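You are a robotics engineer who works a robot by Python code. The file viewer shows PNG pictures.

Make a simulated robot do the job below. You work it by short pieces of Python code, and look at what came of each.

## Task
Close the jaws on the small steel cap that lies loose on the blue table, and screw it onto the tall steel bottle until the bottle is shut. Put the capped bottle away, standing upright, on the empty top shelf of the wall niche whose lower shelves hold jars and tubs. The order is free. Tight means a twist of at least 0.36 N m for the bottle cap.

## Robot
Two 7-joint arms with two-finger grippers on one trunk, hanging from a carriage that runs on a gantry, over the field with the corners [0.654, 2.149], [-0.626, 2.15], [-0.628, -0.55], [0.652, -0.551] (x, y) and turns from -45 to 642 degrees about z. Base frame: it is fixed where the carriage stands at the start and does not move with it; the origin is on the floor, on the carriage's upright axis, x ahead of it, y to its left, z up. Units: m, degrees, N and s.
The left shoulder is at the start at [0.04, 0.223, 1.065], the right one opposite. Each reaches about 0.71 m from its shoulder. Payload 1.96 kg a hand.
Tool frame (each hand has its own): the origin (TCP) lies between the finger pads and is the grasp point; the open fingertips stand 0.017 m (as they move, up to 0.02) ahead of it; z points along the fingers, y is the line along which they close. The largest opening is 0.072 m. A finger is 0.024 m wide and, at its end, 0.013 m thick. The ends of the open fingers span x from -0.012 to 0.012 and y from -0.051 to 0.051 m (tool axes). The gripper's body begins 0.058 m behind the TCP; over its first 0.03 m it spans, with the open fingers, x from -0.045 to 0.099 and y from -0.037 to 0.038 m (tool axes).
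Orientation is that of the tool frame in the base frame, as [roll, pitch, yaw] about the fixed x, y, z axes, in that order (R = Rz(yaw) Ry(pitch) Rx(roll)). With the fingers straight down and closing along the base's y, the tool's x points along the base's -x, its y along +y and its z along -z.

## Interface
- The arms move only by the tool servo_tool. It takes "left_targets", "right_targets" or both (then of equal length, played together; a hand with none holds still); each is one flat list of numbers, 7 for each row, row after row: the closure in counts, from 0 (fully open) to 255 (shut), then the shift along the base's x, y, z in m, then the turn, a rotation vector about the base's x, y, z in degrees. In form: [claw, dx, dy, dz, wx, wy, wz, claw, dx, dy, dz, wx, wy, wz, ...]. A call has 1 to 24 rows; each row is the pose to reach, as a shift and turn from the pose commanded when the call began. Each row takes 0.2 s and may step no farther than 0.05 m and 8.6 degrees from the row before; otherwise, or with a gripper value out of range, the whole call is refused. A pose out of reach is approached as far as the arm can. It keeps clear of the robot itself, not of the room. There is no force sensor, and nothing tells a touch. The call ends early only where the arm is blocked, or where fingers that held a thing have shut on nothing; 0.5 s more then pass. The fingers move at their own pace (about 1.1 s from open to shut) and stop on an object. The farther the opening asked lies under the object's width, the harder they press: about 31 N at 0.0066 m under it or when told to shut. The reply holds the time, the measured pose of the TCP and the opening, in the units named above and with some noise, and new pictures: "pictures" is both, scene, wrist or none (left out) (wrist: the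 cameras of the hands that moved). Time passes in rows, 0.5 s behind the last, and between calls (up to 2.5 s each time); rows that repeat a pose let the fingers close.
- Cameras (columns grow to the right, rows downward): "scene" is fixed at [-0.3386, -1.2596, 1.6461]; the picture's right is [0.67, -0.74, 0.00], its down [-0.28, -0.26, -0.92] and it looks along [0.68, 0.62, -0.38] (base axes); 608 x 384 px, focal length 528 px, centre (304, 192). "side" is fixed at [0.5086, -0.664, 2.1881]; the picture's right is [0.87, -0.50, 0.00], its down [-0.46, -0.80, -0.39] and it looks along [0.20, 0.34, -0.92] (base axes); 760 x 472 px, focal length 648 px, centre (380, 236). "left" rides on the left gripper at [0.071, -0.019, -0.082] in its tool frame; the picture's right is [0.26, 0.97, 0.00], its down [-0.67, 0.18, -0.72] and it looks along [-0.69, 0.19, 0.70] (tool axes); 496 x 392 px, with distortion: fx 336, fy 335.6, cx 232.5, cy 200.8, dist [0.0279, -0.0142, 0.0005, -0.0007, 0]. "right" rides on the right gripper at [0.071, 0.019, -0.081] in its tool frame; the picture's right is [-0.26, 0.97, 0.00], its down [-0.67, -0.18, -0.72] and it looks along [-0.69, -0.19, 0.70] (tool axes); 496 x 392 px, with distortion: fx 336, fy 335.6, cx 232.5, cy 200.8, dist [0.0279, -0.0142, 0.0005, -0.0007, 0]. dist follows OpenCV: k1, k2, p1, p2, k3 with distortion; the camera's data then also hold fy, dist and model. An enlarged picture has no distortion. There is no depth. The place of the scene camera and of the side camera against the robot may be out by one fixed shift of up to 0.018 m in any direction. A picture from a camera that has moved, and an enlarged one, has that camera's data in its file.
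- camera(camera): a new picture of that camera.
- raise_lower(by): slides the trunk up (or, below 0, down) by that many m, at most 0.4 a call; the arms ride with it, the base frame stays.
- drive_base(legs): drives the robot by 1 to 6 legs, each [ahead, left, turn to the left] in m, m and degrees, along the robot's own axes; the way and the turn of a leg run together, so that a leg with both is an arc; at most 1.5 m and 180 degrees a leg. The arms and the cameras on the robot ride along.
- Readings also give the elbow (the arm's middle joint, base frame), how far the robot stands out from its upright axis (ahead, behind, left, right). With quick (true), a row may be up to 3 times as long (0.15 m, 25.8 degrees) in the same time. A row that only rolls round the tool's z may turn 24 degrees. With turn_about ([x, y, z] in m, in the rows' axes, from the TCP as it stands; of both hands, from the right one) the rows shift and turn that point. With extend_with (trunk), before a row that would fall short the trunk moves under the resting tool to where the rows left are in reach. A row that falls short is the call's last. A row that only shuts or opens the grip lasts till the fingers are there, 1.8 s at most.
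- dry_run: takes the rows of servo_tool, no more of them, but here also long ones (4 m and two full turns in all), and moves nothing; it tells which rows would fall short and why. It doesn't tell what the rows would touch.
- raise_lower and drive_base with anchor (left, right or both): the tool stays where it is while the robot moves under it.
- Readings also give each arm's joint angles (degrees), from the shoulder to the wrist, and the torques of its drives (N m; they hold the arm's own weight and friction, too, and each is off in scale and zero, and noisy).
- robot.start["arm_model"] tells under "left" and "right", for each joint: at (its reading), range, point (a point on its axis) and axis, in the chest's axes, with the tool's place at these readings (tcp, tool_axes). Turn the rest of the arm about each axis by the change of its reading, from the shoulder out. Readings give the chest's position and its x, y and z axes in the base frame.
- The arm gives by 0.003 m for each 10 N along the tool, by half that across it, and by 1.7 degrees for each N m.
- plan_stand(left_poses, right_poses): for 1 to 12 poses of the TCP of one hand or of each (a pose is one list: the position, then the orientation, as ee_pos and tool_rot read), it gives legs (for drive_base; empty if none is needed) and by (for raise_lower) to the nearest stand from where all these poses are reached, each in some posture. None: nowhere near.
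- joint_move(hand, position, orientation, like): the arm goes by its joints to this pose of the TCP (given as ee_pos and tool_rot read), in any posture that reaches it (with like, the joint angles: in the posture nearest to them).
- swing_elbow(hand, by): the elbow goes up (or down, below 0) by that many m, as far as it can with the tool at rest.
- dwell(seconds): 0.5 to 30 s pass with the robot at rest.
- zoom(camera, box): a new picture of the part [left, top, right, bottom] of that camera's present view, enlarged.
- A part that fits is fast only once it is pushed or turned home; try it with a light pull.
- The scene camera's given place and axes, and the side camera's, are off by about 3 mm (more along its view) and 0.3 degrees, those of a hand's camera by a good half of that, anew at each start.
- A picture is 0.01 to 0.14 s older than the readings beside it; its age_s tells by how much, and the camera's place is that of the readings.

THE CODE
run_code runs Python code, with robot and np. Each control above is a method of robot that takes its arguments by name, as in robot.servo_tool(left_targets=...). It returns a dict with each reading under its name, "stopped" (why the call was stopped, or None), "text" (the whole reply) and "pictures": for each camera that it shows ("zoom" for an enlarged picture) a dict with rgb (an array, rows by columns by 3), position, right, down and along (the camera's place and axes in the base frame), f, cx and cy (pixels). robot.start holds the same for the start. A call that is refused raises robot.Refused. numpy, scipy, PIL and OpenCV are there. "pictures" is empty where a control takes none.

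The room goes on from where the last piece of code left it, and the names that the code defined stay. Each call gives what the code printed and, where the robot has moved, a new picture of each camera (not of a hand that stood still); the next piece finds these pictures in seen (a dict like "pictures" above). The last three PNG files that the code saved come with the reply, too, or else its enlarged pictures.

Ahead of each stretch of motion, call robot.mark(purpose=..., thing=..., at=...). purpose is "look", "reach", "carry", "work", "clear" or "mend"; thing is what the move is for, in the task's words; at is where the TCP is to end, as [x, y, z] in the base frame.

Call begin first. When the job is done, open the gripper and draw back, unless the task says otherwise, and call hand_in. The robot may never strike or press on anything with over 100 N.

Request:
begin()

```text
The code runs in /workdir/runs/start0.
t: 0.0
left_ee_pos: [0.309, -0.0417, 1.0872]
left_tool_rot: [180.0, -0.1, -179.9]
left_opening: 0.0721
left_joint angles: [157.6, -10.7, 62.0, 80.8, 54.5, -71.7, 8.4]
left_joint torques: [10.96, 7.94, 1.46, -7.63, -0.04, -0.02, 0.01]
left_elbow: [0.1499, 0.1493, 1.2917]
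right_ee_pos: [0.3679, -0.3539, 1.0319]
right_tool_rot: [-180.0, 0.0, 180.0]
right_opening: 0.072
right_joint angles: [165.5, 6.5, -20.0, 101.7, 2.1, -62.4, -22.8]
right_joint torques: [8.57, -2.91, 0.33, -5.45, 0.1, -0.04, -0.1]
right_elbow: [0.1297, -0.262, 1.3086]
trunk travel left (down, up): [-0.388, 0.452]
robot x, y, heading: [0.0024, -0.0028, 0.1]
stands out: [0.413, 0.094, 0.282, 0.405]
chest position: [-0.0005, -0.0002, 1.0637]
chest axes: [[1.0, 0.0, 0.0], [0.0, 1.0, 0.0], [0.0, 0.0, 1.0]]
at 0 s; pictures: scene, right, left, side
```

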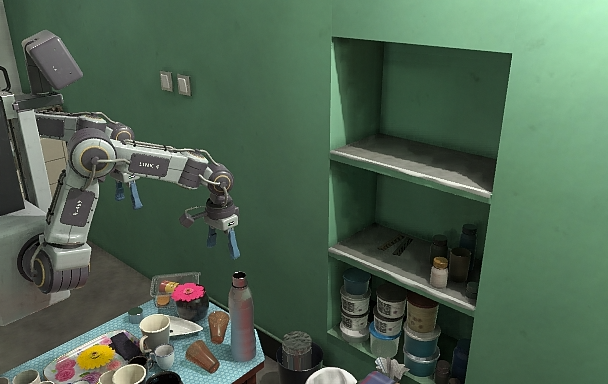

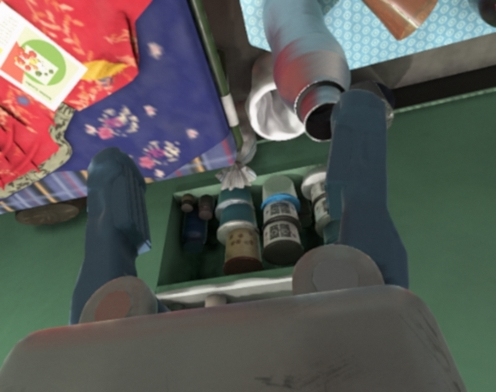

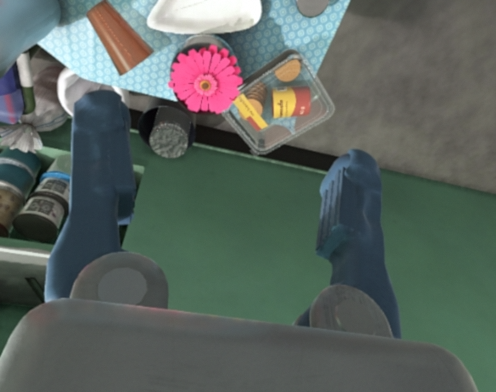

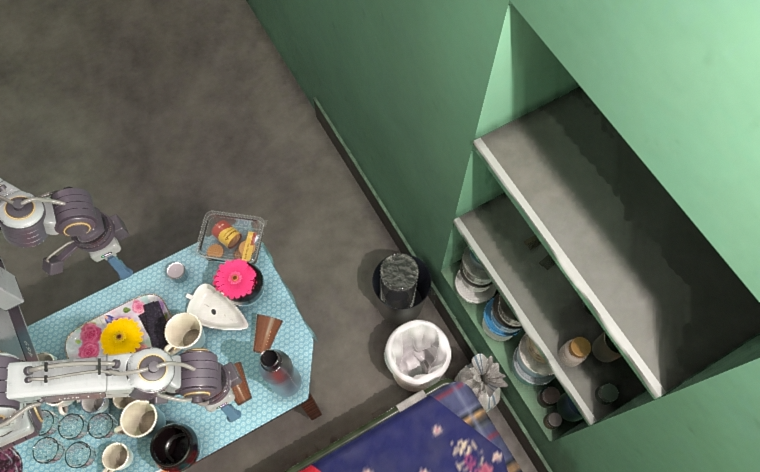

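```python
import json
print({k:v for k,v in robot.start.items() if k not in('pictures','text')})
for k,p in robot.start['pictures'].items(): print(k,{a:b for a,b in p.items() if a!='rgb'})
z1=robot.zoom(camera='scene',box=[110,255,290,384])
z2=robot.zoom(camera='side',box=[130,200,340,420])
z3=robot.zoom(camera='left',box=[250,0,370,80])
print({a:b for a,b in z1['pictures']['zoom'].items() if a!='rgb'})
```

```text
{'stopped': None, 't': 0.0, 'left_ee_pos': [0.309, -0.0417, 1.0872], 'left_tool_rot': [180.0, -0.1, -179.9], 'left_opening': 0.0721, 'left_joint angles': [157.6, -10.7, 62.0, 80.8, 54.5, -71.7, 8.4], 'left_joint torques': [10.96, 7.94, 1.46, -7.63, -0.04, -0.02, 0.01], 'left_elbow': [0.1499, 0.1493, 1.2917], 'right_ee_pos': [0.3679, -0.3539, 1.0319], 'right_tool_rot': [-180.0, 0.0, 180.0], 'right_opening': 0.072, 'right_joint angles': [165.5, 6.5, -20.0, 101.7, 2.1, -62.4, -22.8], 'right_joint torques': [8.57, -2.91, 0.33, -5.45, 0.1, -0.04, -0.1], 'right_elbow': [0.1297, -0.262, 1.3086], 'trunk travel left (down, up)': [-0.388, 0.452], 'robot x, y, heading': [0.0024, -0.0028, 0.1], 'stands out': [0.413, 0.094, 0.282, 0.405], 'chest position': [-0.0005, -0.0002, 1.0637], 'chest axes': [[1.0, 0.0, 0.0], [0.0, 1.0, 0.0], [0.0, 0.0, 1.0]], 'arm_model': {'left': {'at': [157.62, -10.71, 61.95, 80.84, 54.46, -71.73, 8.38], 'range': [[-66.0, 170.0], [-23.0, 147.0], [-147.0, 147.0], [2.0, 144.0], [-84.0, 84.0], [-115.0, 115.0], [-172.0, 172.0]], 'point': [[0.04, 0.1579, 0.0], [0.04, 0.2227, 0.0], [0.0692, 0.2081, 0.0711], [0.1478, 0.1502, 0.2276], [0.2436, -0.0318, 0.2169], [0.3088, -0.0414, 0.1951], [0.3088, -0.0414, 0.1401]], 'axis': [[0.0, -1.0, 0.0], [-0.9247, 0.0, 0.3807], [-0.3741, 0.1859, -0.9086], [0.8494, 0.462, -0.2551], [0.31, -0.0455, 0.9496], [-0.1461, -0.9893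, 0.0003], [-0.0001, 0.0003, 1.0]], 'slides': [False, False, False, False, False, False, False], 'tcp': [0.3088, -0.0415, 0.0221], 'tool_axes': [[-1.0, 0.0003, -0.0001], [0.0003, 1.0, -0.0003], [0.0001, -0.0003, -1.0]]}, 'right': {'at': [165.45, 6.47, -19.97, 101.71, 2.08, -62.41, -22.77], 'range': [[-66.0, 170.0], [-23.0, 147.0], [-147.0, 147.0], [2.0, 144.0], [-84.0, 84.0], [-115.0, 115.0], [-172.0, 172.0]], 'point': [[0.04, -0.1579, 0.0], [0.04, -0.2227, 0.0], [0.0595, -0.2315, 0.0752], [0.13, -0.2615, 0.2431], [0.3113, -0.3296, 0.1732], [0.3681, -0.3534, 0.1411], [0.3681, -0.3534, 0.0861]], 'axis': [[0.0, -1.0, 0.0], [0.9679, 0.0, -0.2512], [0.2496, -0.1128, 0.9618], [0.3571, 0.9339, 0.0168], [-0.427, 0.1793, -0.8863], [-0.3871, -0.9221, 0.0], [0.0, 0.0, -1.0]], 'slides': [False, False, False, False, False, False, False], 'tcp': [0.3681, -0.3534, -0.0319], 'tool_axes': [[-1.0, 0.0, 0.0], [0.0, 1.0, 0.0], [0.0, 0.0, -1.0]]}}}
scene {'position': array([-0.3386, -1.2596,  1.6461]), 'right': array([ 0.6711, -0.7413,  0.    ]), 'down': array([-0.2842, -0.2573, -0.9236]), 'along': array([ 0.6847,  0.6199, -0.3834]), 'f': 527.5, 'cx': 304.0, 'cy': 192.0, 'age_s': 0.024}
right {'position': array([ 0.2961, -0.3343,  1.1126]), 'right': array([ 2.626e-01,  9.649e-01, -4.000e-04]), 'down': array([ 0.6745, -0.1832,  0.7152]), 'along': array([ 0.69  , -0.188 , -0.6989]), 'f': 336.0, 'cx': 232.5, 'cy': 200.8, 'fy': 335.6, 'dist': array([ 0.0279, -0.0142,  0.0005, -0.0007,  0.    ]), 'model': 'radial', 'age_s': 0.05}
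left {'position': array([ 0.2383, -0.0615,  1.1681]), 'right': array([-0.2625,  0.965 , -0.0016]), 'down': array([0.675 , 0.1848, 0.7143]), 'along': array([ 0.6895,  0.1865, -0.6998]), 'f': 336.0, 'cx': 232.5, 'cy': 200.8, 'fy': 335.6, 'dist': array([ 0.0279, -0.0142,  0.0005, -0.0007,  0.    ]), 'model': 'radial', 'age_s': 0.055}
side {'position': array([ 0.5086, -0.664 ,  2.1881]), 'right': array([ 0.8676, -0.4972,  0.    ]), 'down': array([-0.4573, -0.7979, -0.3929]), 'along': array([ 0.1954,  0.3409, -0.9196]), 'f': 648.4, 'cx': 380.0, 'cy': 236.0, 'age_s': 0.042}
{'position': array([-0.3386, -1.2596,  1.6461]), 'right': array([ 0.6711, -0.7413,  0.    ]), 'down': array([-0.2842, -0.2573, -0.9236]), 'along': array([ 0.6847,  0.6199, -0.3834]), 'f': 1570.3, 'cx': 613.6, 'cy': -187.5, 'age_s': 0.024}
at 0 s; pictures: 002_zoom.png, 003_zoom.png, 004_zoom.png
```

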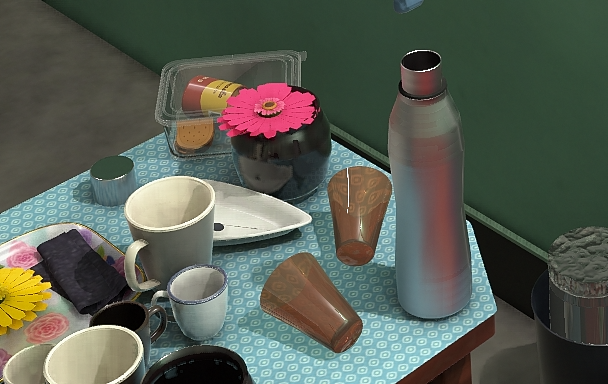

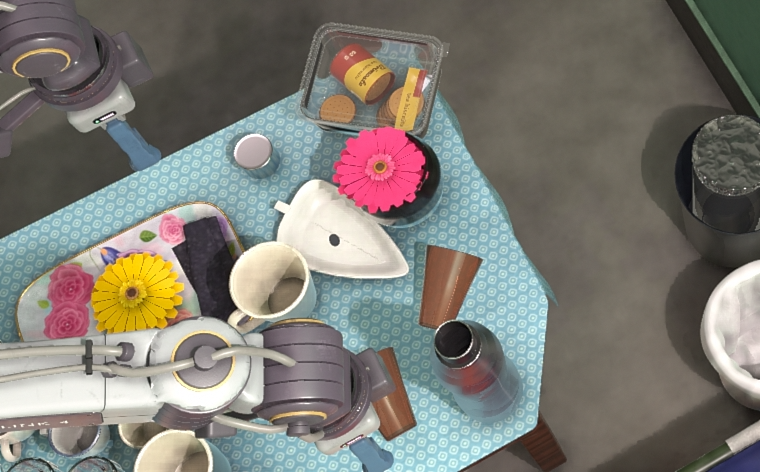

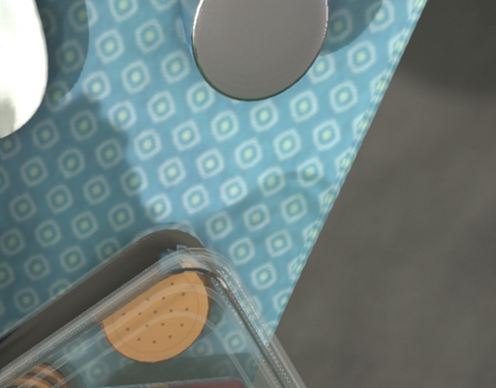

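```python
import cv2
from PIL import Image, ImageDraw
from scipy.spatial.transform import Rotation as Rot
def ray(p,u,v):
    if 'dist' in p:
        K=np.array([[p['f'],0,p['cx']],[0,p['fy'],p['cy']],[0,0,1.]])
        x,y=cv2.undistortPoints(np.array([[[u,v]]],float),K,np.array(p['dist'])).ravel()
    else: x,y=(u-p['cx'])/p['f'],(v-p['cy'])/p['f']
    d=np.array(p['along'])+x*np.array(p['right'])+y*np.array(p['down'])
    return np.array(p['position']),d/np.linalg.norm(d)
def tri(*rays):
    A=np.zeros((3,3));b=np.zeros(3)
    for o,d in rays:
        M=np.eye(3)-np.outer(d,d);A+=M;b+=M@o
    x=np.linalg.solve(A,b)
    return x.round(4),[round(float(np.linalg.norm(np.cross(x-o,d))),4) for o,d in rays]
def onpl(p,u,v,val,ax=2):
    o,d=ray(p,u,v);return (o+d*(val-o[ax])/d[ax]).round(4)
def proj(p,X):
    X=np.atleast_2d(np.array(X,float))-p['position']
    C=np.stack([X@p['right'],X@p['down'],X@p['along']],1)
    if 'dist' in p:
        K=np.array([[p['f'],0,p['cx']],[0,p['fy'],p['cy']],[0,0,1.]])
        return cv2.projectPoints(C,np.zeros(3),np.zeros(3),K,np.array(p['dist']))[0].reshape(-1,2)
    return C[:,:2]/C[:,2:]*p['f']+[p['cx'],p['cy']]
def zoom(c,b): return robot.zoom(camera=c,box=[int(x) for x in b])['pictures']['zoom']
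S0=robot.start['pictures']
a1=zoom('scene',[105,295,165,333]);a2=zoom('side',[146,252,206,290]);a3=zoom('left',[282,0,342,48])
```

```text
at 0 s; pictures: 005_zoom.png, 006_zoom.png, 007_zoom.png
```

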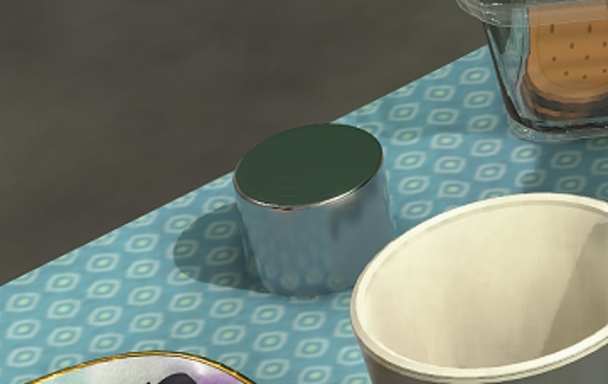

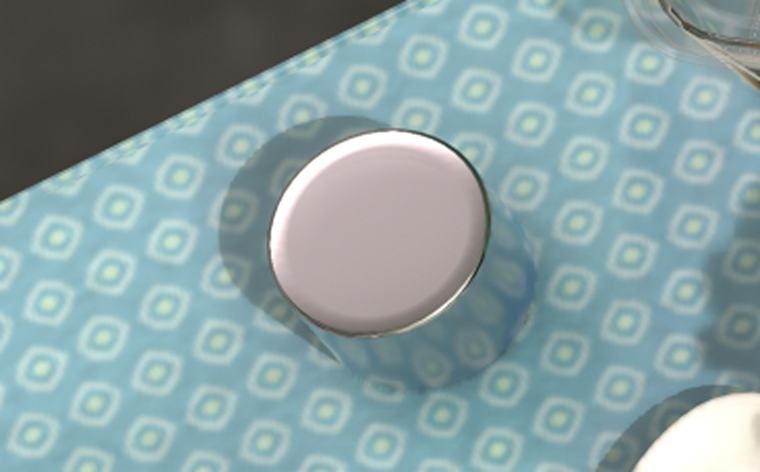

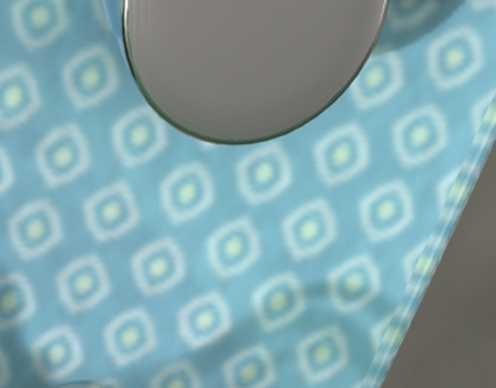

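```python
b1=zoom('scene',[200,260,280,310]);b2=zoom('side',[225,335,335,405]);b3=zoom('right',[260,50,380,150])
```

```text
at 0 s; pictures: 008_zoom.png, 009_zoom.png, 010_zoom.png
```

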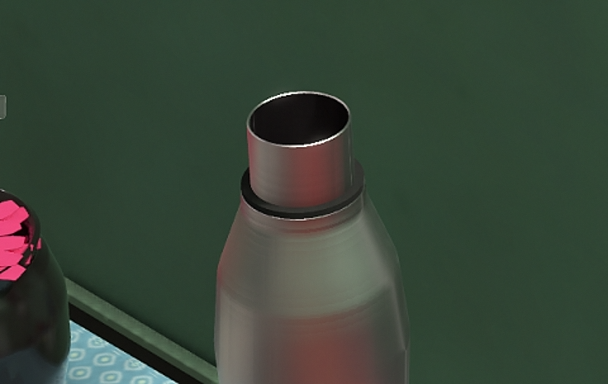

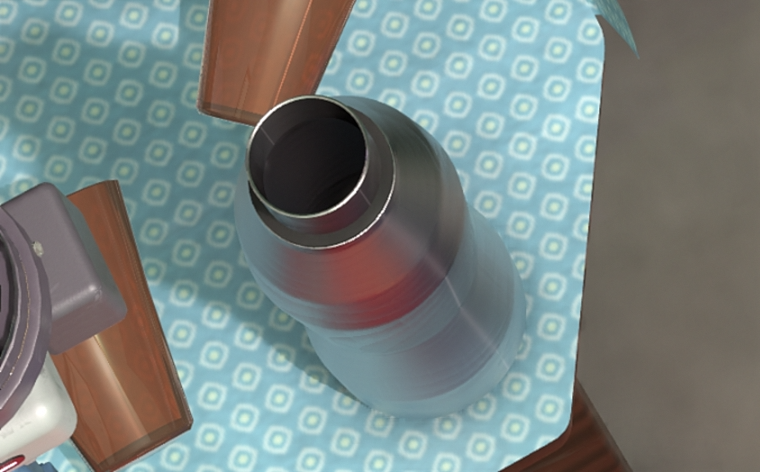

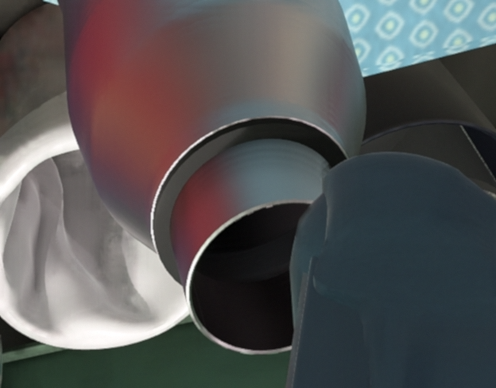

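```python
c1=zoom('scene',[270,20,570,220]);c2=zoom('side',[430,0,760,240]);c3=zoom('side',[480,240,760,450])
```

```text
at 0 s; pictures: 011_zoom.png, 012_zoom.png, 013_zoom.png
```

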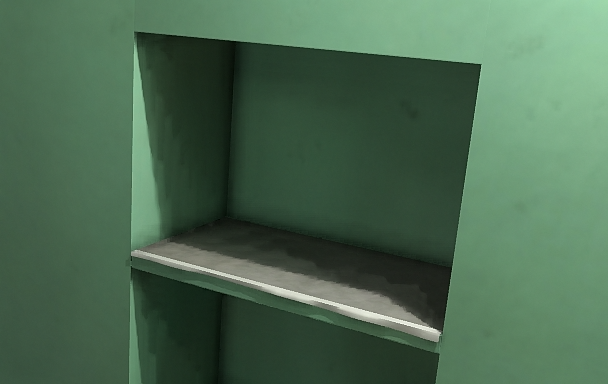

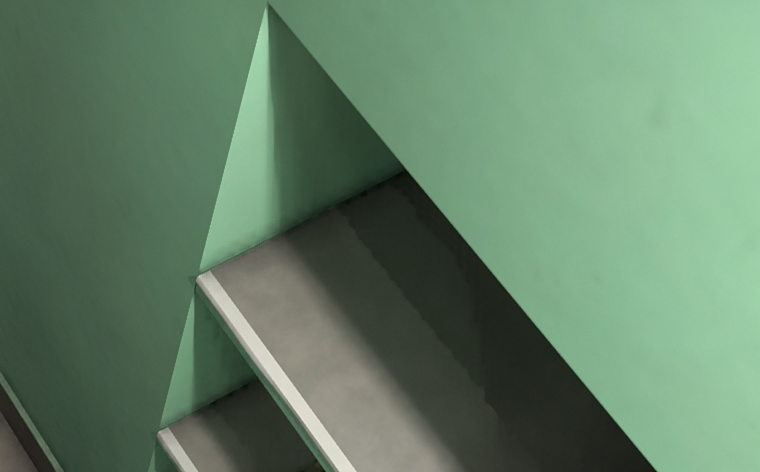

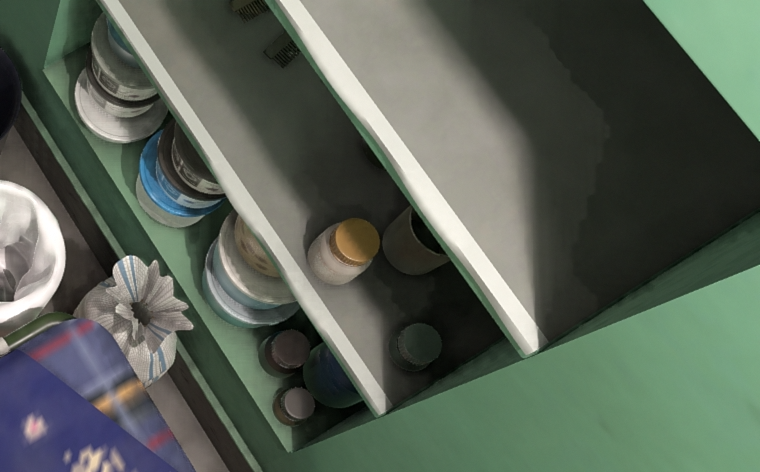

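```python
from scipy.optimize import least_squares
print('cap',tri(ray(a1,309,166),ray(a2,380,232)))
print('mouth',tri(ray(b1,299,119),ray(b2,307,157)))
print('mouth3',tri(ray(b1,299,119),ray(b2,307,157),ray(b3,275,277)))
print('niche top left',tri(ray(c1,135,32),ray(c2,268,3)))
print('shelf front left',tri(ray(c1,133,252),ray(c2,197,278)))
print('shelf front left top',tri(ray(c1,140,251),ray(c2,210,271)))
print('shelf front right',tri(ray(c1,438,336),ray(c3,527,356)))
print('shelf front right top',tri(ray(c1,442,331),ray(c3,547,345)))
print('shelf back left',tri(ray(c1,227,217),ray(c2,404,170)))
print('flower',tri(ray(z1['pictures']['zoom'],269,104),ray(z2['pictures']['zoom'],380,167)),tri(ray(z1['pictures']['zoom'],269,104),ray(z2['pictures']['zoom'],380,167),ray(S0['left'],205,85)))
def circ(p,pts,z):
    P=np.array([onpl(p,u,v,z)[:2] for u,v in pts])
    r=least_squares(lambda q:np.linalg.norm(P-q[:2],axis=1)-q[2],[*P.mean(0),.02])
    return r.x.round(4),np.abs(r.fun).max().round(4)
capL=[(123,10),(128,58),(153,106),(190,135),(235,145),(290,133),(340,96),(372,52),(388,3)]
capSd=[(268,245),(285,185),(330,144),(391,128),(450,145),(480,178),(491,220),(475,274),(430,319),(360,337),(300,312)]
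capSc=[(234,183),(250,150),(290,130),(335,124),(370,134),(384,155),(370,181),(330,202),(288,209),(250,202)]
mR=[(187,296),(198,255),(230,220),(270,204),(300,202),(200,330),(230,349),(265,354),(288,350)]
mSd=[(246,160),(260,120),(285,101),(312,95),(350,110),(368,152),(355,192),(330,212),(300,218),(263,200)]
mSc=[(247,123),(262,101),(305,91),(338,98),(351,116),(335,136),(295,147),(260,140)]
for z in [.74,.75,.76,.77,.78,.79]:print(z,circ(a3,capL,z),circ(a2,capSd,z),circ(a1,capSc,z))
for z in [.94,.95,.96,.97,.98,.99,1.0]:print(z,circ(b3,mR,z),circ(b2,mSd,z),circ(b1,mSc,z))
```

```text
cap (array([0.3419, 0.0782, 0.6532]), [0.0003, 0.0003])
mouth (array([ 0.4572, -0.304 ,  0.8907]), [0.0005, 0.0005])
mouth3 (array([ 0.4564, -0.3024,  0.8877]), [0.0025, 0.0015, 0.0031])
niche top left (array([ 1.0077, -0.1646,  1.4594]), [0.0032, 0.0032])
shelf front left (array([ 1.0063, -0.1679,  1.0797]), [0.0007, 0.0007])
shelf front left top (array([ 1.0241, -0.1677,  1.0774]), [0.0008, 0.0008])
shelf front right (array([ 0.9983, -0.7405,  1.0812]), [0.0005, 0.0005])
shelf front right top (array([ 1.0144, -0.7403,  1.0841]), [0.0018, 0.0018])
shelf back left (array([ 1.2639, -0.1796,  1.0919]), [0.0097, 0.0097])
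flower (array([ 0.4644, -0.0439,  0.7273]), [0.001, 0.001]) (array([ 0.4644, -0.0418,  0.7248]), [0.0016, 0.0019, 0.0018])
0.74 (array([0.3244, 0.0553, 0.0184]), np.float64(0.0001)) (array([0.3514, 0.0361, 0.0212]), np.float64(0.0003)) (array([ 0.2822, -0.0385,  0.0206]), np.float64(0.0003))
0.75 (array([0.3224, 0.0526, 0.018 ]), np.float64(0.0001)) (array([0.3525, 0.0313, 0.021 ]), np.float64(0.0003)) (array([ 0.2753, -0.052 ,  0.0204]), np.float64(0.0002))
0.76 (array([0.3204, 0.0499, 0.0175]), np.float64(0.0001)) (array([0.3536, 0.0265, 0.0209]), np.float64(0.0004)) (array([ 0.2685, -0.0655,  0.0202]), np.float64(0.0002))
0.77 (array([0.3184, 0.0471, 0.0171]), np.float64(0.0001)) (array([0.3547, 0.0216, 0.0207]), np.float64(0.0003)) (array([ 0.2616, -0.079 ,  0.02  ]), np.float64(0.0002))
0.78 (array([0.3164, 0.0444, 0.0167]), np.float64(0.0001)) (array([0.3558, 0.0168, 0.0206]), np.float64(0.0003)) (array([ 0.2548, -0.0924,  0.0197]), np.float64(0.0002))
0.79 (array([0.3144, 0.0417, 0.0162]), np.float64(0.0001)) (array([0.3568, 0.012 , 0.0205]), np.float64(0.0003)) (array([ 0.248 , -0.1059,  0.0195]), np.float64(0.0002))
0.94 (array([ 0.4172, -0.3093,  0.0134]), np.float64(0.0002)) (array([ 0.4597, -0.3179,  0.0176]), np.float64(0.0003)) (array([ 0.4051, -0.3656,  0.0174]), np.float64(0.0003))
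0.95 (array([ 0.4101, -0.3108,  0.0126]), np.float64(0.0002)) (array([ 0.4601, -0.3206,  0.0175]), np.float64(0.0003)) (array([ 0.3946, -0.3782,  0.0171]), np.float64(0.0003))
0.96 (array([ 0.4031, -0.3122,  0.0119]), np.float64(0.0002)) (array([ 0.4604, -0.3234,  0.0174]), np.float64(0.0003)) (array([ 0.3841, -0.3909,  0.0169]), np.float64(0.0003))
0.97 (array([ 0.3961, -0.3136,  0.0111]), np.float64(0.0002)) (array([ 0.4608, -0.3262,  0.0172]), np.float64(0.0003)) (array([ 0.3735, -0.4035,  0.0167]), np.float64(0.0003))
0.98 (array([ 0.3891, -0.3151,  0.0103]), np.float64(0.0001)) (array([ 0.4612, -0.329 ,  0.0171]), np.float64(0.0003)) (array([ 0.363 , -0.4162,  0.0164]), np.float64(0.0003))
0.99 (array([ 0.3821, -0.3165,  0.0095]), np.float64(0.0001)) (array([ 0.4616, -0.3317,  0.0169]), np.float64(0.0003)) (array([ 0.3525, -0.4289,  0.0162]), np.float64(0.0003))
1.0 (array([ 0.3751, -0.318 ,  0.0087]), np.float64(0.0001)) (array([ 0.462 , -0.3345,  0.0168]), np.float64(0.0003)) (array([ 0.3419, -0.4415,  0.0159]), np.float64(0.0003))
at 0 s; pictures: none, as the robot has not moved
```

```python
def cres(p,pts,c,r,sh=np.zeros(3)):
    out=[]
    for u,v in pts:
        o,d=ray(p,u,v);o=o+sh;X=o+d*(c[2]-o[2])/d[2]
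        out.append((np.linalg.norm(X[:2]-c[:2])-r)/np.linalg.norm(X-o)*abs(d[2])**.5)
    return np.array(out)/np.sqrt(len(pts))
def pres(p,u,v,X,sh=np.zeros(3)):
    o,d=ray(p,u,v);e=X-o-sh;return np.cross(e/np.linalg.norm(e),d)*.7
Z1=z1['pictures']['zoom'];Z2=z2['pictures']['zoom']
def F(q):
    sh=q[:3];c=q[3:6];m=q[7:10];fl=q[11:14]
    return np.concatenate([cres(a3,capL,c,q[6]),cres(a2,capSd,c,q[6],sh),cres(a1,capSc,c,q[6],sh),cres(b3,mR,m,q[10]),cres(b2,mSd,m,q[10],sh),cres(b1,mSc,m,q[10],sh),pres(Z1,269,104,fl,sh),pres(Z2,380,167,fl,sh),pres(S0['left'],205,85,fl)])
r=least_squares(F,[0,0,0,.34,.078,.65,.022,.457,-.304,.89,.018,.46,-.04,.72]);print(r.x.round(4),np.abs(r.fun).max())
for z in [.64,.645,.65,.655]:print(z,circ(a3,capL,z),circ(a2,capSd,z),circ(a1,capSc,z))
for z in [.875,.88,.885,.89]:print(z,circ(b3,mR,z),circ(b2,mSd,z),circ(b1,mSc,z))
d1=zoom('scene',[165,265,325,366]);d2=zoom('right',[220,0,400,142]);d3=zoom('scene',[0,20,300,320])
```

```text
[ 0.0027  0.0037 -0.0119  0.3445  0.0824  0.641   0.0226  0.46   -0.3004
  0.8789  0.0182  0.4673 -0.0403  0.7156] 0.0004205840488548662
0.64 (array([0.3446, 0.0827, 0.0226]), np.float64(0.0002)) (array([0.3406, 0.0845, 0.0226]), np.float64(0.0003)) (array([0.3507, 0.0963, 0.0229]), np.float64(0.0003))
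0.645 (array([0.3435, 0.0813, 0.0225]), np.float64(0.0002)) (array([0.3411, 0.0821, 0.0226]), np.float64(0.0003)) (array([0.3473, 0.0895, 0.0228]), np.float64(0.0003))
0.65 (array([0.3426, 0.0799, 0.0222]), np.float64(0.0002)) (array([0.3416, 0.0797, 0.0225]), np.float64(0.0003)) (array([0.3439, 0.0828, 0.0227]), np.float64(0.0003))
0.655 (array([0.3415, 0.0786, 0.022 ]), np.float64(0.0001)) (array([0.3422, 0.0772, 0.0224]), np.float64(0.0003)) (array([0.3404, 0.076 , 0.0226]), np.float64(0.0003))
0.875 (array([ 0.4628, -0.2999,  0.0185]), np.float64(0.0002)) (array([ 0.4571, -0.2998,  0.0186]), np.float64(0.0003)) (array([ 0.4736, -0.2833,  0.019 ]), np.float64(0.0004))
0.88 (array([ 0.4593, -0.3006,  0.0181]), np.float64(0.0003)) (array([ 0.4573, -0.3012,  0.0185]), np.float64(0.0003)) (array([ 0.4683, -0.2896,  0.0189]), np.float64(0.0004))
0.885 (array([ 0.4557, -0.3014,  0.0177]), np.float64(0.0002)) (array([ 0.4575, -0.3026,  0.0184]), np.float64(0.0003)) (array([ 0.463 , -0.2959,  0.0188]), np.float64(0.0003))
0.89 (array([ 0.4522, -0.3021,  0.0173]), np.float64(0.0002)) (array([ 0.4577, -0.304 ,  0.0183]), np.float64(0.0003)) (array([ 0.4578, -0.3022,  0.0186]), np.float64(0.0004))
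at 0 s; pictures: 014_zoom.png, 015_zoom.png, 016_zoom.png
```

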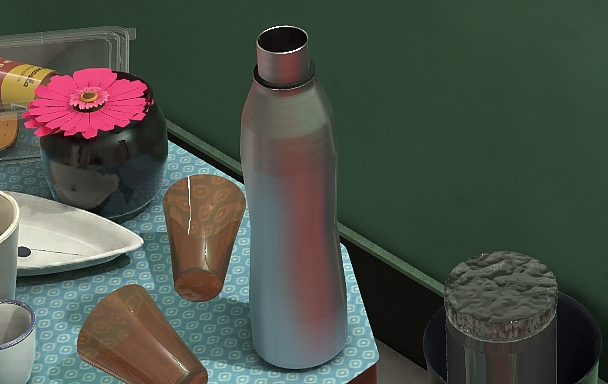

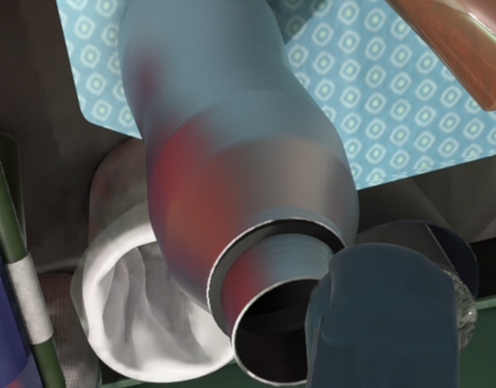

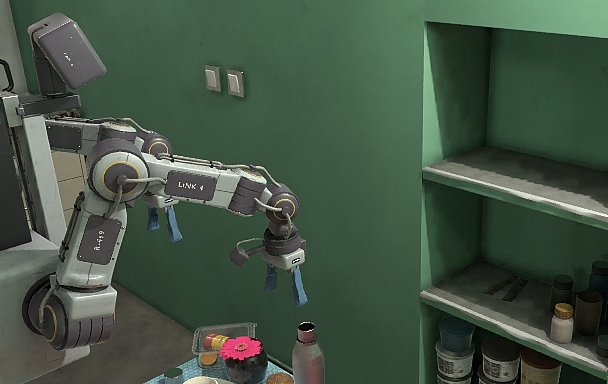

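```python
SH=np.array([.0027,.0037,-.0119])
def fx(p):
    q=dict(p);q['position']=np.array(p['position'])+SH;return q
CAP=np.array([.3445,.0824,.641]);MO=np.array([.46,-.3004,.8789])
e1=fx(zoom('scene',[195,268,290,328]));e2=fx(zoom('scene',[195,310,290,370]))
def ring(c,r,n=72):
    t=np.linspace(0,2*np.pi,n);return np.array(c)+r*np.stack([np.cos(t),np.sin(t),0*t],1)
def draw(p,curves,name,s=2,labels=None):
    im=Image.fromarray(p['rgb']).resize((p['rgb'].shape[1]*s,p['rgb'].shape[0]*s),Image.BICUBIC);d=ImageDraw.Draw(im)
    for i,c in enumerate(curves):
        uv=proj(p,c)*s
        for u,v in uv:d.ellipse([u-1,v-1,u+1,v+1],fill=['red','yellow','lime','magenta','cyan'][i%5])
        if labels:d.text((uv[:,0].max()+8,uv[uv[:,0].argmax(),1]),labels[i],fill='white')
    im.save(name)
zs=np.arange(.60,.86,.02)
draw(e1,[ring([.46,-.3004,z],.035) for z in zs]+[ring([.46,-.3004,.8789-.028],.0226)],'o1.png',labels=['%.2f'%z for z in zs]+['c'])
draw(e2,[ring([.46,-.3004,z],.035) for z in zs],'o2.png',labels=['%.2f'%z for z in zs])
draw(fx(a1),[ring(CAP,.0226),ring(CAP-[0,0,.03],.0226),ring(CAP-[0,0,.035],.0226)],'o3.png')
```

```text
at 0 s; pictures: o1.png, o2.png, o3.png
```

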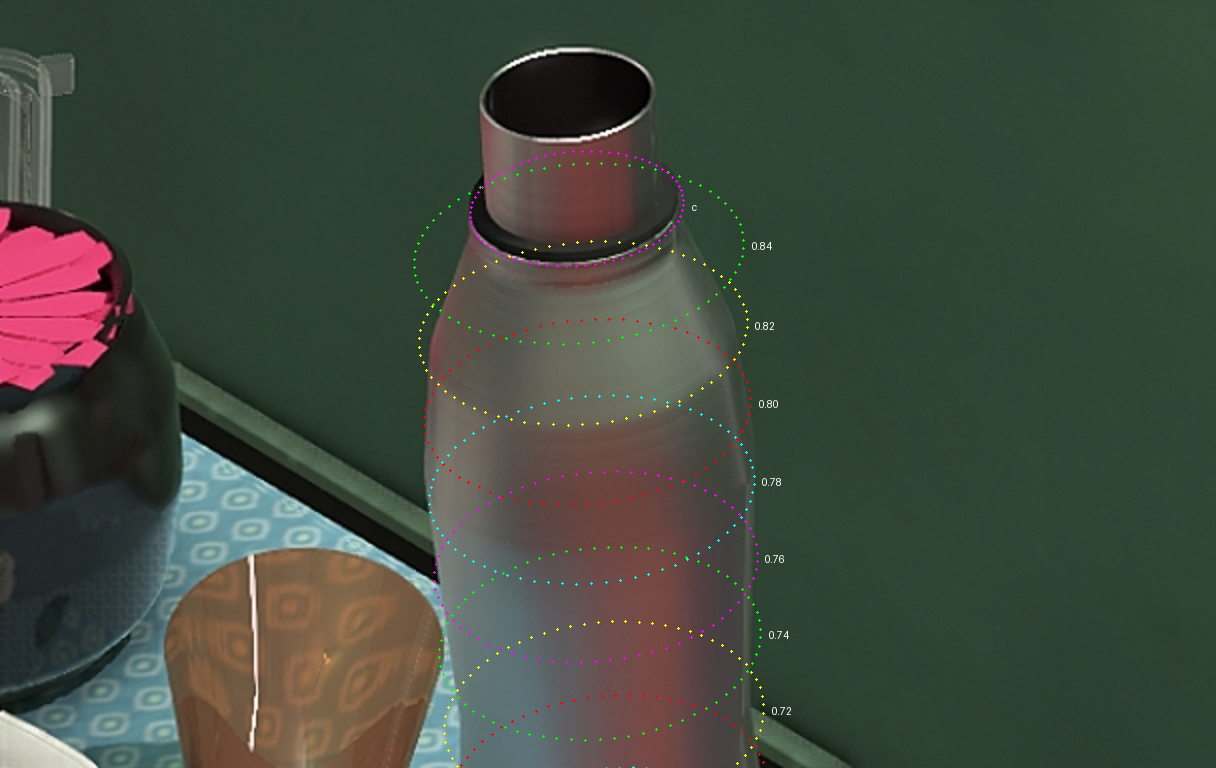

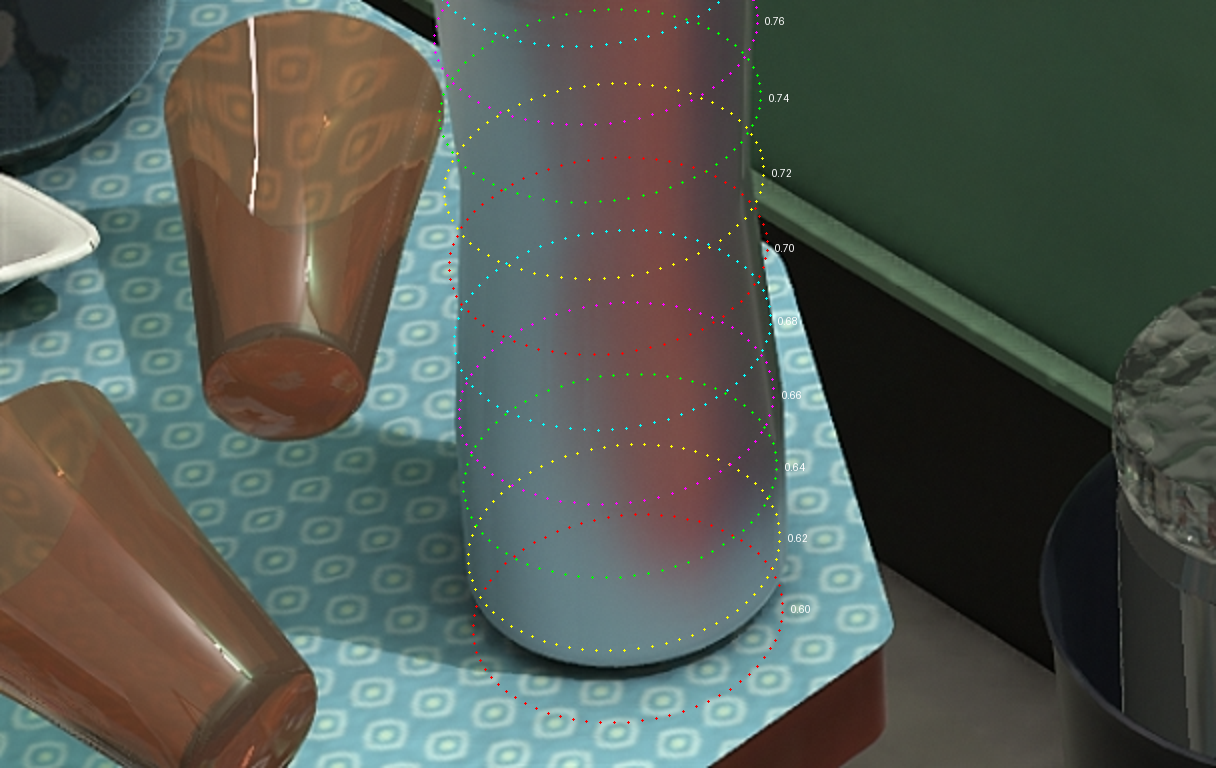

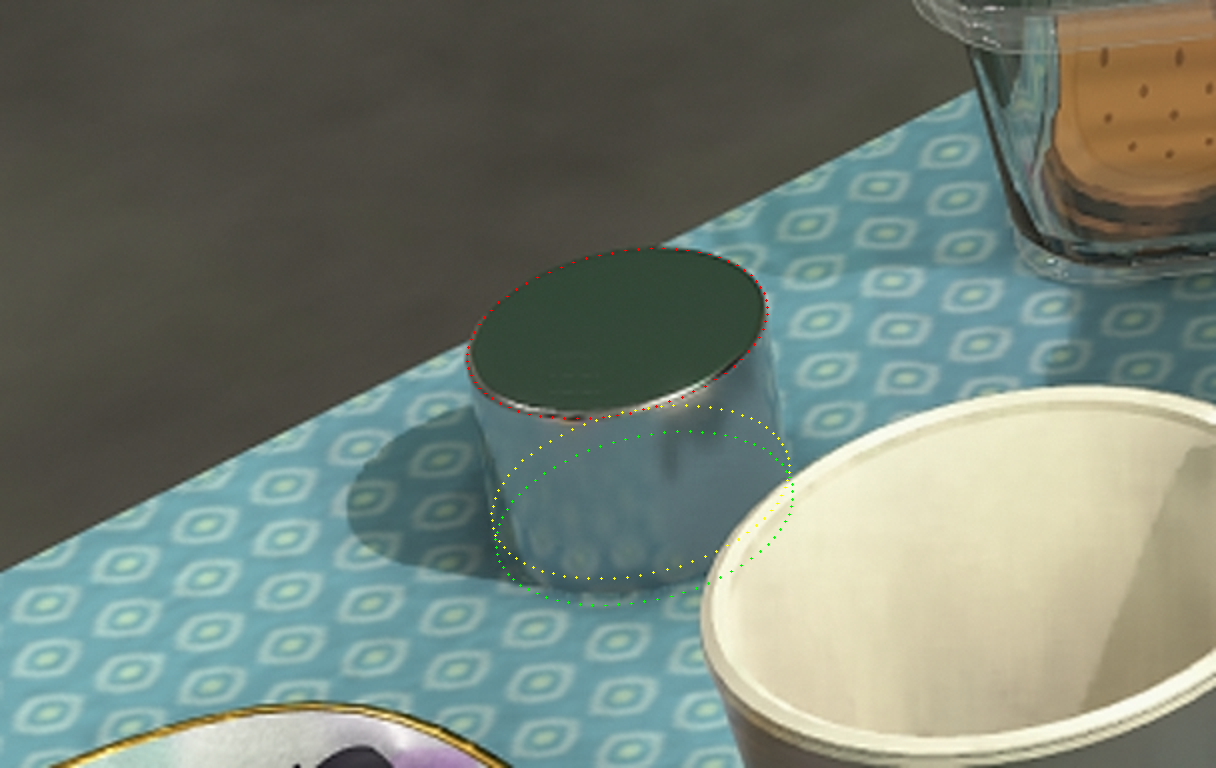

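```python
AM=robot.start['arm_model']
def fk(h,q,full=False):
    m=AM[h];R=np.eye(3);t=np.zeros(3);pts=[]
    for i in range(7):
        p=np.array(m['point'][i]);a=np.array(m['axis'][i]);a=a/np.linalg.norm(a)
        pts.append(R@p+t)
        Ri=Rot.from_rotvec(a*np.radians(q[i]-m['at'][i])).as_matrix()
        t=R@(p-Ri@p)+t;R=R@Ri
    P=R@np.array(m['tcp'])+t;T=R@np.array(m['tool_axes']).T
    return (P,T,np.array(pts)) if full else (P,T)
def Rz(a):return Rot.from_euler('z',a,degrees=True).as_matrix()
def ik(h,P,T,base,q0,w=.002,mid=0):
    Rb=Rz(base[3]);Pc=Rb.T@(np.array(P)-np.array(base[:3]));Tc=Rb.T@T
    rg=np.array(AM[h]['range']);c=rg.mean(1);hw=(rg[:,1]-rg[:,0])/2
    def f(q):
        p,t=fk(h,q);return np.concatenate([(p-Pc)*10,Rot.from_matrix(t@Tc.T).as_rotvec()*2,w*np.radians(q-q0),mid*((q-c)/hw)**3])
    r=least_squares(f,np.clip(q0,rg[:,0]+.1,rg[:,1]-.1),bounds=(rg[:,0],rg[:,1]))
    return r.x,np.linalg.norm(r.fun[:6]),Rb@fk(h,r.x,True)[2][3]+base[:3]
def side(yaw,tilt=0,up=True):
    z=np.array([np.cos(np.radians(tilt)),0,-np.sin(np.radians(tilt))]);y=np.array([0,-1. if up else 1.,0]);x=np.cross(y,z)
    return Rz(yaw)@np.stack([x,y,z],1)
def down(yaw):return Rz(yaw)@np.diag([-1.,1,-1])
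np.set_printoptions(suppress=True,linewidth=170,precision=4)
base=np.array([.12,-.25,1.064,0])
for up in(True,False):
  for yaw in(30,45,60,75,90):
    best=[]
    for j7 in(-120,0,120):
        q,e,el=ik('right',[.46,-.3,.72],side(yaw,0,up),base,np.array([90,30,-20,90,0,0,j7.]),w=0,mid=.02)
        if e<.01:best.append((q.round(0),el.round(2)))
    print(up,yaw,best[:1],best[-1:])
print(ik('left',[.3445,.0824,.63],down(0),base,np.array(AM['left']['at']),w=0,mid=.02))
print(ik('left',[.46,-.3,.87],down(0),base,np.array(AM['left']['at']),w=0,mid=.02))
sd=fx(S0['side']);sc=fx(S0['scene'])
for n,(u,v) in dict(c1=(309,398),c2=(314,340),c3=(268,244),e=(190,463),g1=(243,398),g1b=(235,365),g2=(261,352),g2b=(270,317)).items():print(n,onpl(sd,u,v,.608 if n[0]!='g' else .64))
print(robot.dry_run(left_targets=[0,0,0,-.1,0,0,0])['text'])
```

```text
Traceback (most recent call last):
  File "code8", line 29
    q,e,el=ik('right',[.46,-.3,.72],side(yaw,0,up),base,np.array([90,30,-20,90,0,0,j7.]),w=0,mid=.02)
                                                                                      ^
SyntaxError: invalid syntax
at 0 s; pictures: none, as the robot has not moved
```

```python
AM=robot.start['arm_model']
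def fk(h,q,full=False):
    m=AM[h];R=np.eye(3);t=np.zeros(3);pts=[]
    for i in range(7):
        p=np.array(m['point'][i]);a=np.array(m['axis'][i]);a=a/np.linalg.norm(a)
        pts.append(R@p+t)
        Ri=Rot.from_rotvec(a*np.radians(q[i]-m['at'][i])).as_matrix()
        t=R@(p-Ri@p)+t;R=R@Ri
    P=R@np.array(m['tcp'])+t;T=R@np.array(m['tool_axes']).T
    return (P,T,np.array(pts)) if full else (P,T)
def Rz(a):return Rot.from_euler('z',a,degrees=True).as_matrix()
def ik(h,P,T,base,q0,w=.002,mid=0):
    q0=np.array(q0,float)
    Rb=Rz(base[3]);Pc=Rb.T@(np.array(P)-np.array(base[:3]));Tc=Rb.T@T
    rg=np.array(AM[h]['range']);c=rg.mean(1);hw=(rg[:,1]-rg[:,0])/2
    def f(q):
        p,t=fk(h,q);return np.concatenate([(p-Pc)*10,Rot.from_matrix(t@Tc.T).as_rotvec()*2,w*np.radians(q-q0),mid*((q-c)/hw)**3])
    r=least_squares(f,np.clip(q0,rg[:,0]+.1,rg[:,1]-.1),bounds=(rg[:,0],rg[:,1]),max_nfev=80)
    return r.x,np.linalg.norm(r.fun[:6]),Rb@fk(h,r.x,True)[2][3]+base[:3]
def side(yaw,tilt=0,up=True):
    z=np.array([np.cos(np.radians(tilt)),0,-np.sin(np.radians(tilt))]);y=np.array([0,-1. if up else 1.,0]);x=np.cross(y,z)
    return Rz(yaw)@np.stack([x,y,z],1)
def down(yaw):return Rz(yaw)@np.diag([-1.,1,-1])
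np.set_printoptions(suppress=True,linewidth=170,precision=4)
base=np.array([.12,-.25,1.064,0])
for up in(True,False):
  for yaw in(30,45,60,75,90):
    best=[]
    for j7 in(-120,0,120):
        q,e,el=ik('right',[.46,-.3,.72],side(yaw,0,up),base,[90,30,-20,90,0,0,j7],w=0,mid=.05)
        if e<.01:best.append((q.round(0),el.round(2)))
    print(up,yaw,best[:1],best[-1:])
print(ik('left',[.3445,.0824,.63],down(0),base,AM['left']['at'],w=0,mid=.05))
print(ik('left',[.46,-.3,.87],down(0),base,AM['left']['at'],w=0,mid=.05))
sd=fx(S0['side']);sc=fx(S0['scene'])
for n,(u,v) in dict(c1=(309,398),c2=(314,340),c3=(268,244),e=(190,463),g1=(243,398),g1b=(235,365),g2=(261,352),g2b=(270,317)).items():print(n,onpl(sd,u,v,.608 if n[0]!='g' else .64))
print(robot.dry_run(left_targets=[0,0,0,-.1,0,0,0]))
```

```text
True 30 [(array([  73.,  -16.,   13.,   97.,   46.,  115., -155.]), array([ 0.39, -0.39,  0.97]))] [(array([ 11.,  32.,  96.,  96., -53.,  -4.,  28.]), array([ 0.21, -0.59,  0.83]))]
True 45 [(array([ 24.,  39.,  84.,  95., -46., -10.,  40.]), array([ 0.25, -0.62,  0.86]))] [(array([ 24.,  39.,  84.,  95., -46., -10.,  40.]), array([ 0.25, -0.62,  0.86]))]
True 60 [(array([ 36.,  42.,  75.,  91., -40., -21.,  49.]), array([ 0.28, -0.63,  0.89]))] [(array([ 36.,  42.,  75.,  91., -40., -21.,  49.]), array([ 0.28, -0.63,  0.89]))]
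True 75 [(array([ 45.,  40.,  69.,  83., -35., -35.,  56.]), array([ 0.31, -0.62,  0.91]))] [(array([ 45.,  40.,  69.,  83., -35., -35.,  56.]), array([ 0.31, -0.62,  0.91]))]
True 90 [(array([ 51.,  36.,  66.,  73., -31., -51.,  62.]), array([ 0.33, -0.6 ,  0.91]))] [(array([ 51.,  36.,  66.,  73., -31., -51.,  62.]), array([ 0.33, -0.6 ,  0.91]))]
False 30 [(array([  17.,   32.,   86.,   94.,  -60.,   -1., -148.]), array([ 0.23, -0.59,  0.84]))] [(array([ 73., -16.,  13.,  97.,  45., 115.,  24.]), array([ 0.39, -0.39,  0.97]))]
False 45 [(array([  31.,   38.,   74.,   94.,  -54.,   -7., -136.]), array([ 0.27, -0.61,  0.87]))] [(array([  31.,   38.,   74.,   94.,  -54.,   -7., -136.]), array([ 0.27, -0.61,  0.87]))]
False 60 [(array([  43.,   40.,   64.,   89.,  -49.,  -17., -126.]), array([ 0.3 , -0.62,  0.9 ]))] [(array([  43.,   40.,   64.,   89.,  -49.,  -17., -126.]), array([ 0.3 , -0.62,  0.9 ]))]
False 75 [(array([  50.,   38.,   58.,   81.,  -46.,  -32., -117.]), array([ 0.32, -0.61,  0.91]))] [(array([  50.,   38.,   58.,   81.,  -46.,  -32., -117.]), array([ 0.32, -0.61,  0.91]))]
False 90 [(array([  54.,   33.,   57.,   70.,  -44.,  -49., -110.]), array([ 0.34, -0.59,  0.91]))] [(array([ 25.,  24., 144.,  58.,  71., -39., 172.]), array([ 0.28, -0.56,  0.85]))]
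(array([ 91.7708,  59.7931,  27.1784, 112.8763,  30.5407,  19.0593, -48.4072]), np.float64(0.00019614269584489346), array([0.3028, 0.1915, 1.0438]))
(array([122.1449, -12.7911,  61.9408,  87.9368,  55.0064, -32.4423,  13.0618]), np.float64(0.0018829987193140863), array([ 0.3775, -0.1089,  1.1853]))
c1 [ 0.4899 -0.3583  0.608 ]
c2 [ 0.5651 -0.2397  0.608 ]
c3 [0.579 0.047 0.608]
e [ 0.1865 -0.3529  0.608 ]
g1 [ 0.3571 -0.2881  0.64  ]
g1b [ 0.3733 -0.2087  0.64  ]
g2 [ 0.4405 -0.2112  0.64  ]
g2b [ 0.4972 -0.144   0.64  ]
{'stopped': None, 'text': 'every row is in reach', 'every row is in reach': '', 'pictures': {}}
at 0 s; pictures: scene, side
```

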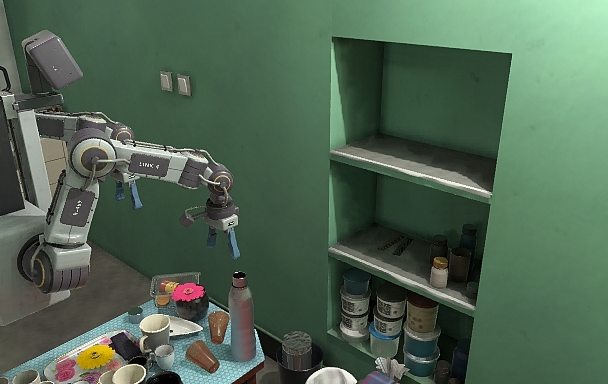

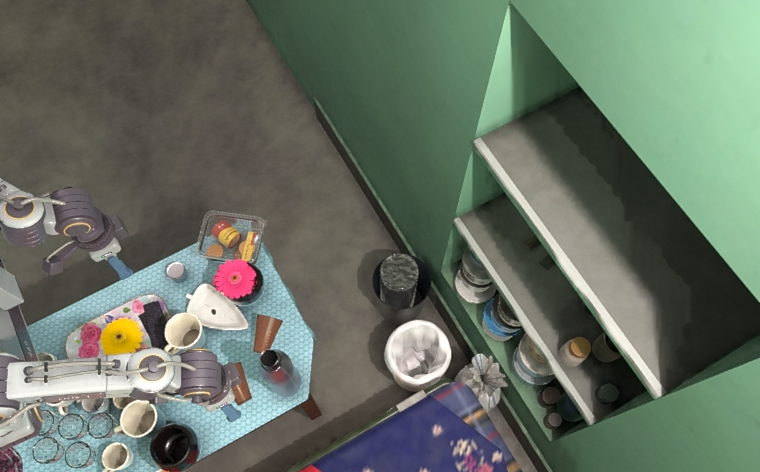

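```python
Z1f,Z2f=fx(Z1),fx(Z2)
print('mug rim',tri(ray(Z1f,170,203),ray(Z2f,270,280)))
print('bed clip',tri(ray(sd,411,401),ray(S0['right'],229,109)))
print('dish tip',tri(ray(Z1f,311,217),ray(Z2f,408,272)))
print('dish handle',onpl(Z2f,278,204,.635),'dish corner',onpl(Z2f,315,180,.635),'box corner',onpl(Z2f,300,110,.665),onpl(Z2f,322,25,.665))
print('box',tri(ray(Z1f,304,53),ray(Z2f,447,46)))
f1=fx(zoom('side',[110,210,290,360]))
def box(P,T,x0,x1,y0,y1,z):
    t=np.linspace(0,1,25)[:,None];c=np.array([[x0,y0,z],[x1,y0,z],[x1,y1,z],[x0,y1,z],[x0,y0,z]])
    return np.concatenate([c[i]+(c[i+1]-c[i])*t for i in range(4)])@T.T+P
P=np.array([.3445,.0824,.633]);T=down(75)
draw(f1,[box(P,T,-.012,.012,-.051,.051,.017),box(P,T,-.045,.099,-.038,.038,-.058)],'o1.png')
g=zoom('scene',[170,160,270,270]);Image.fromarray(g['rgb']).resize((g['rgb'].shape[1]*2,g['rgb'].shape[0]*2)).save('o2.png')
g=fx(g);print([ (n,onpl(g,u,v,-.354,1)) for n,(u,v) in dict(a=(50,200)).items()])
for b in([0,0,1.064,0],):
  for yaw in(0,75): print(ik('left',P,down(yaw),np.array(b),AM['left']['at'],w=0.002,mid=.0))
```

```text
mug rim (array([ 0.309 , -0.0942,  0.7031]), [0.0006, 0.0006])
bed clip (array([ 0.7256, -0.4582,  0.3517]), [0.0024, 0.0024])
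dish tip (array([ 0.4393, -0.1375,  0.6358]), [0.0008, 0.0008])
dish handle [0.3437 0.0105 0.635 ] dish corner [0.3928 0.0161 0.635 ] box corner [0.4148 0.0911 0.665 ] [0.4818 0.1794 0.665 ]
box (array([0.5991, 0.0779, 0.6701]), [0.0008, 0.0008])
[('a', array([ 0.178 , -0.354 ,  1.1683]))]
(array([91.6907, -4.5621, 30.475 , 85.9366, 30.4611, -5.1912,  2.5059]), np.float64(4.6504949452153975e-06), array([0.2992, 0.188 , 1.0478]))
(array([86.1676,  2.4971, 42.5299, 84.0704, 42.2467, -0.5595, 68.5066]), np.float64(5.949793794878524e-06), array([0.2992, 0.2153, 1.0262]))
at 0 s; pictures: o1.png, o2.png
```

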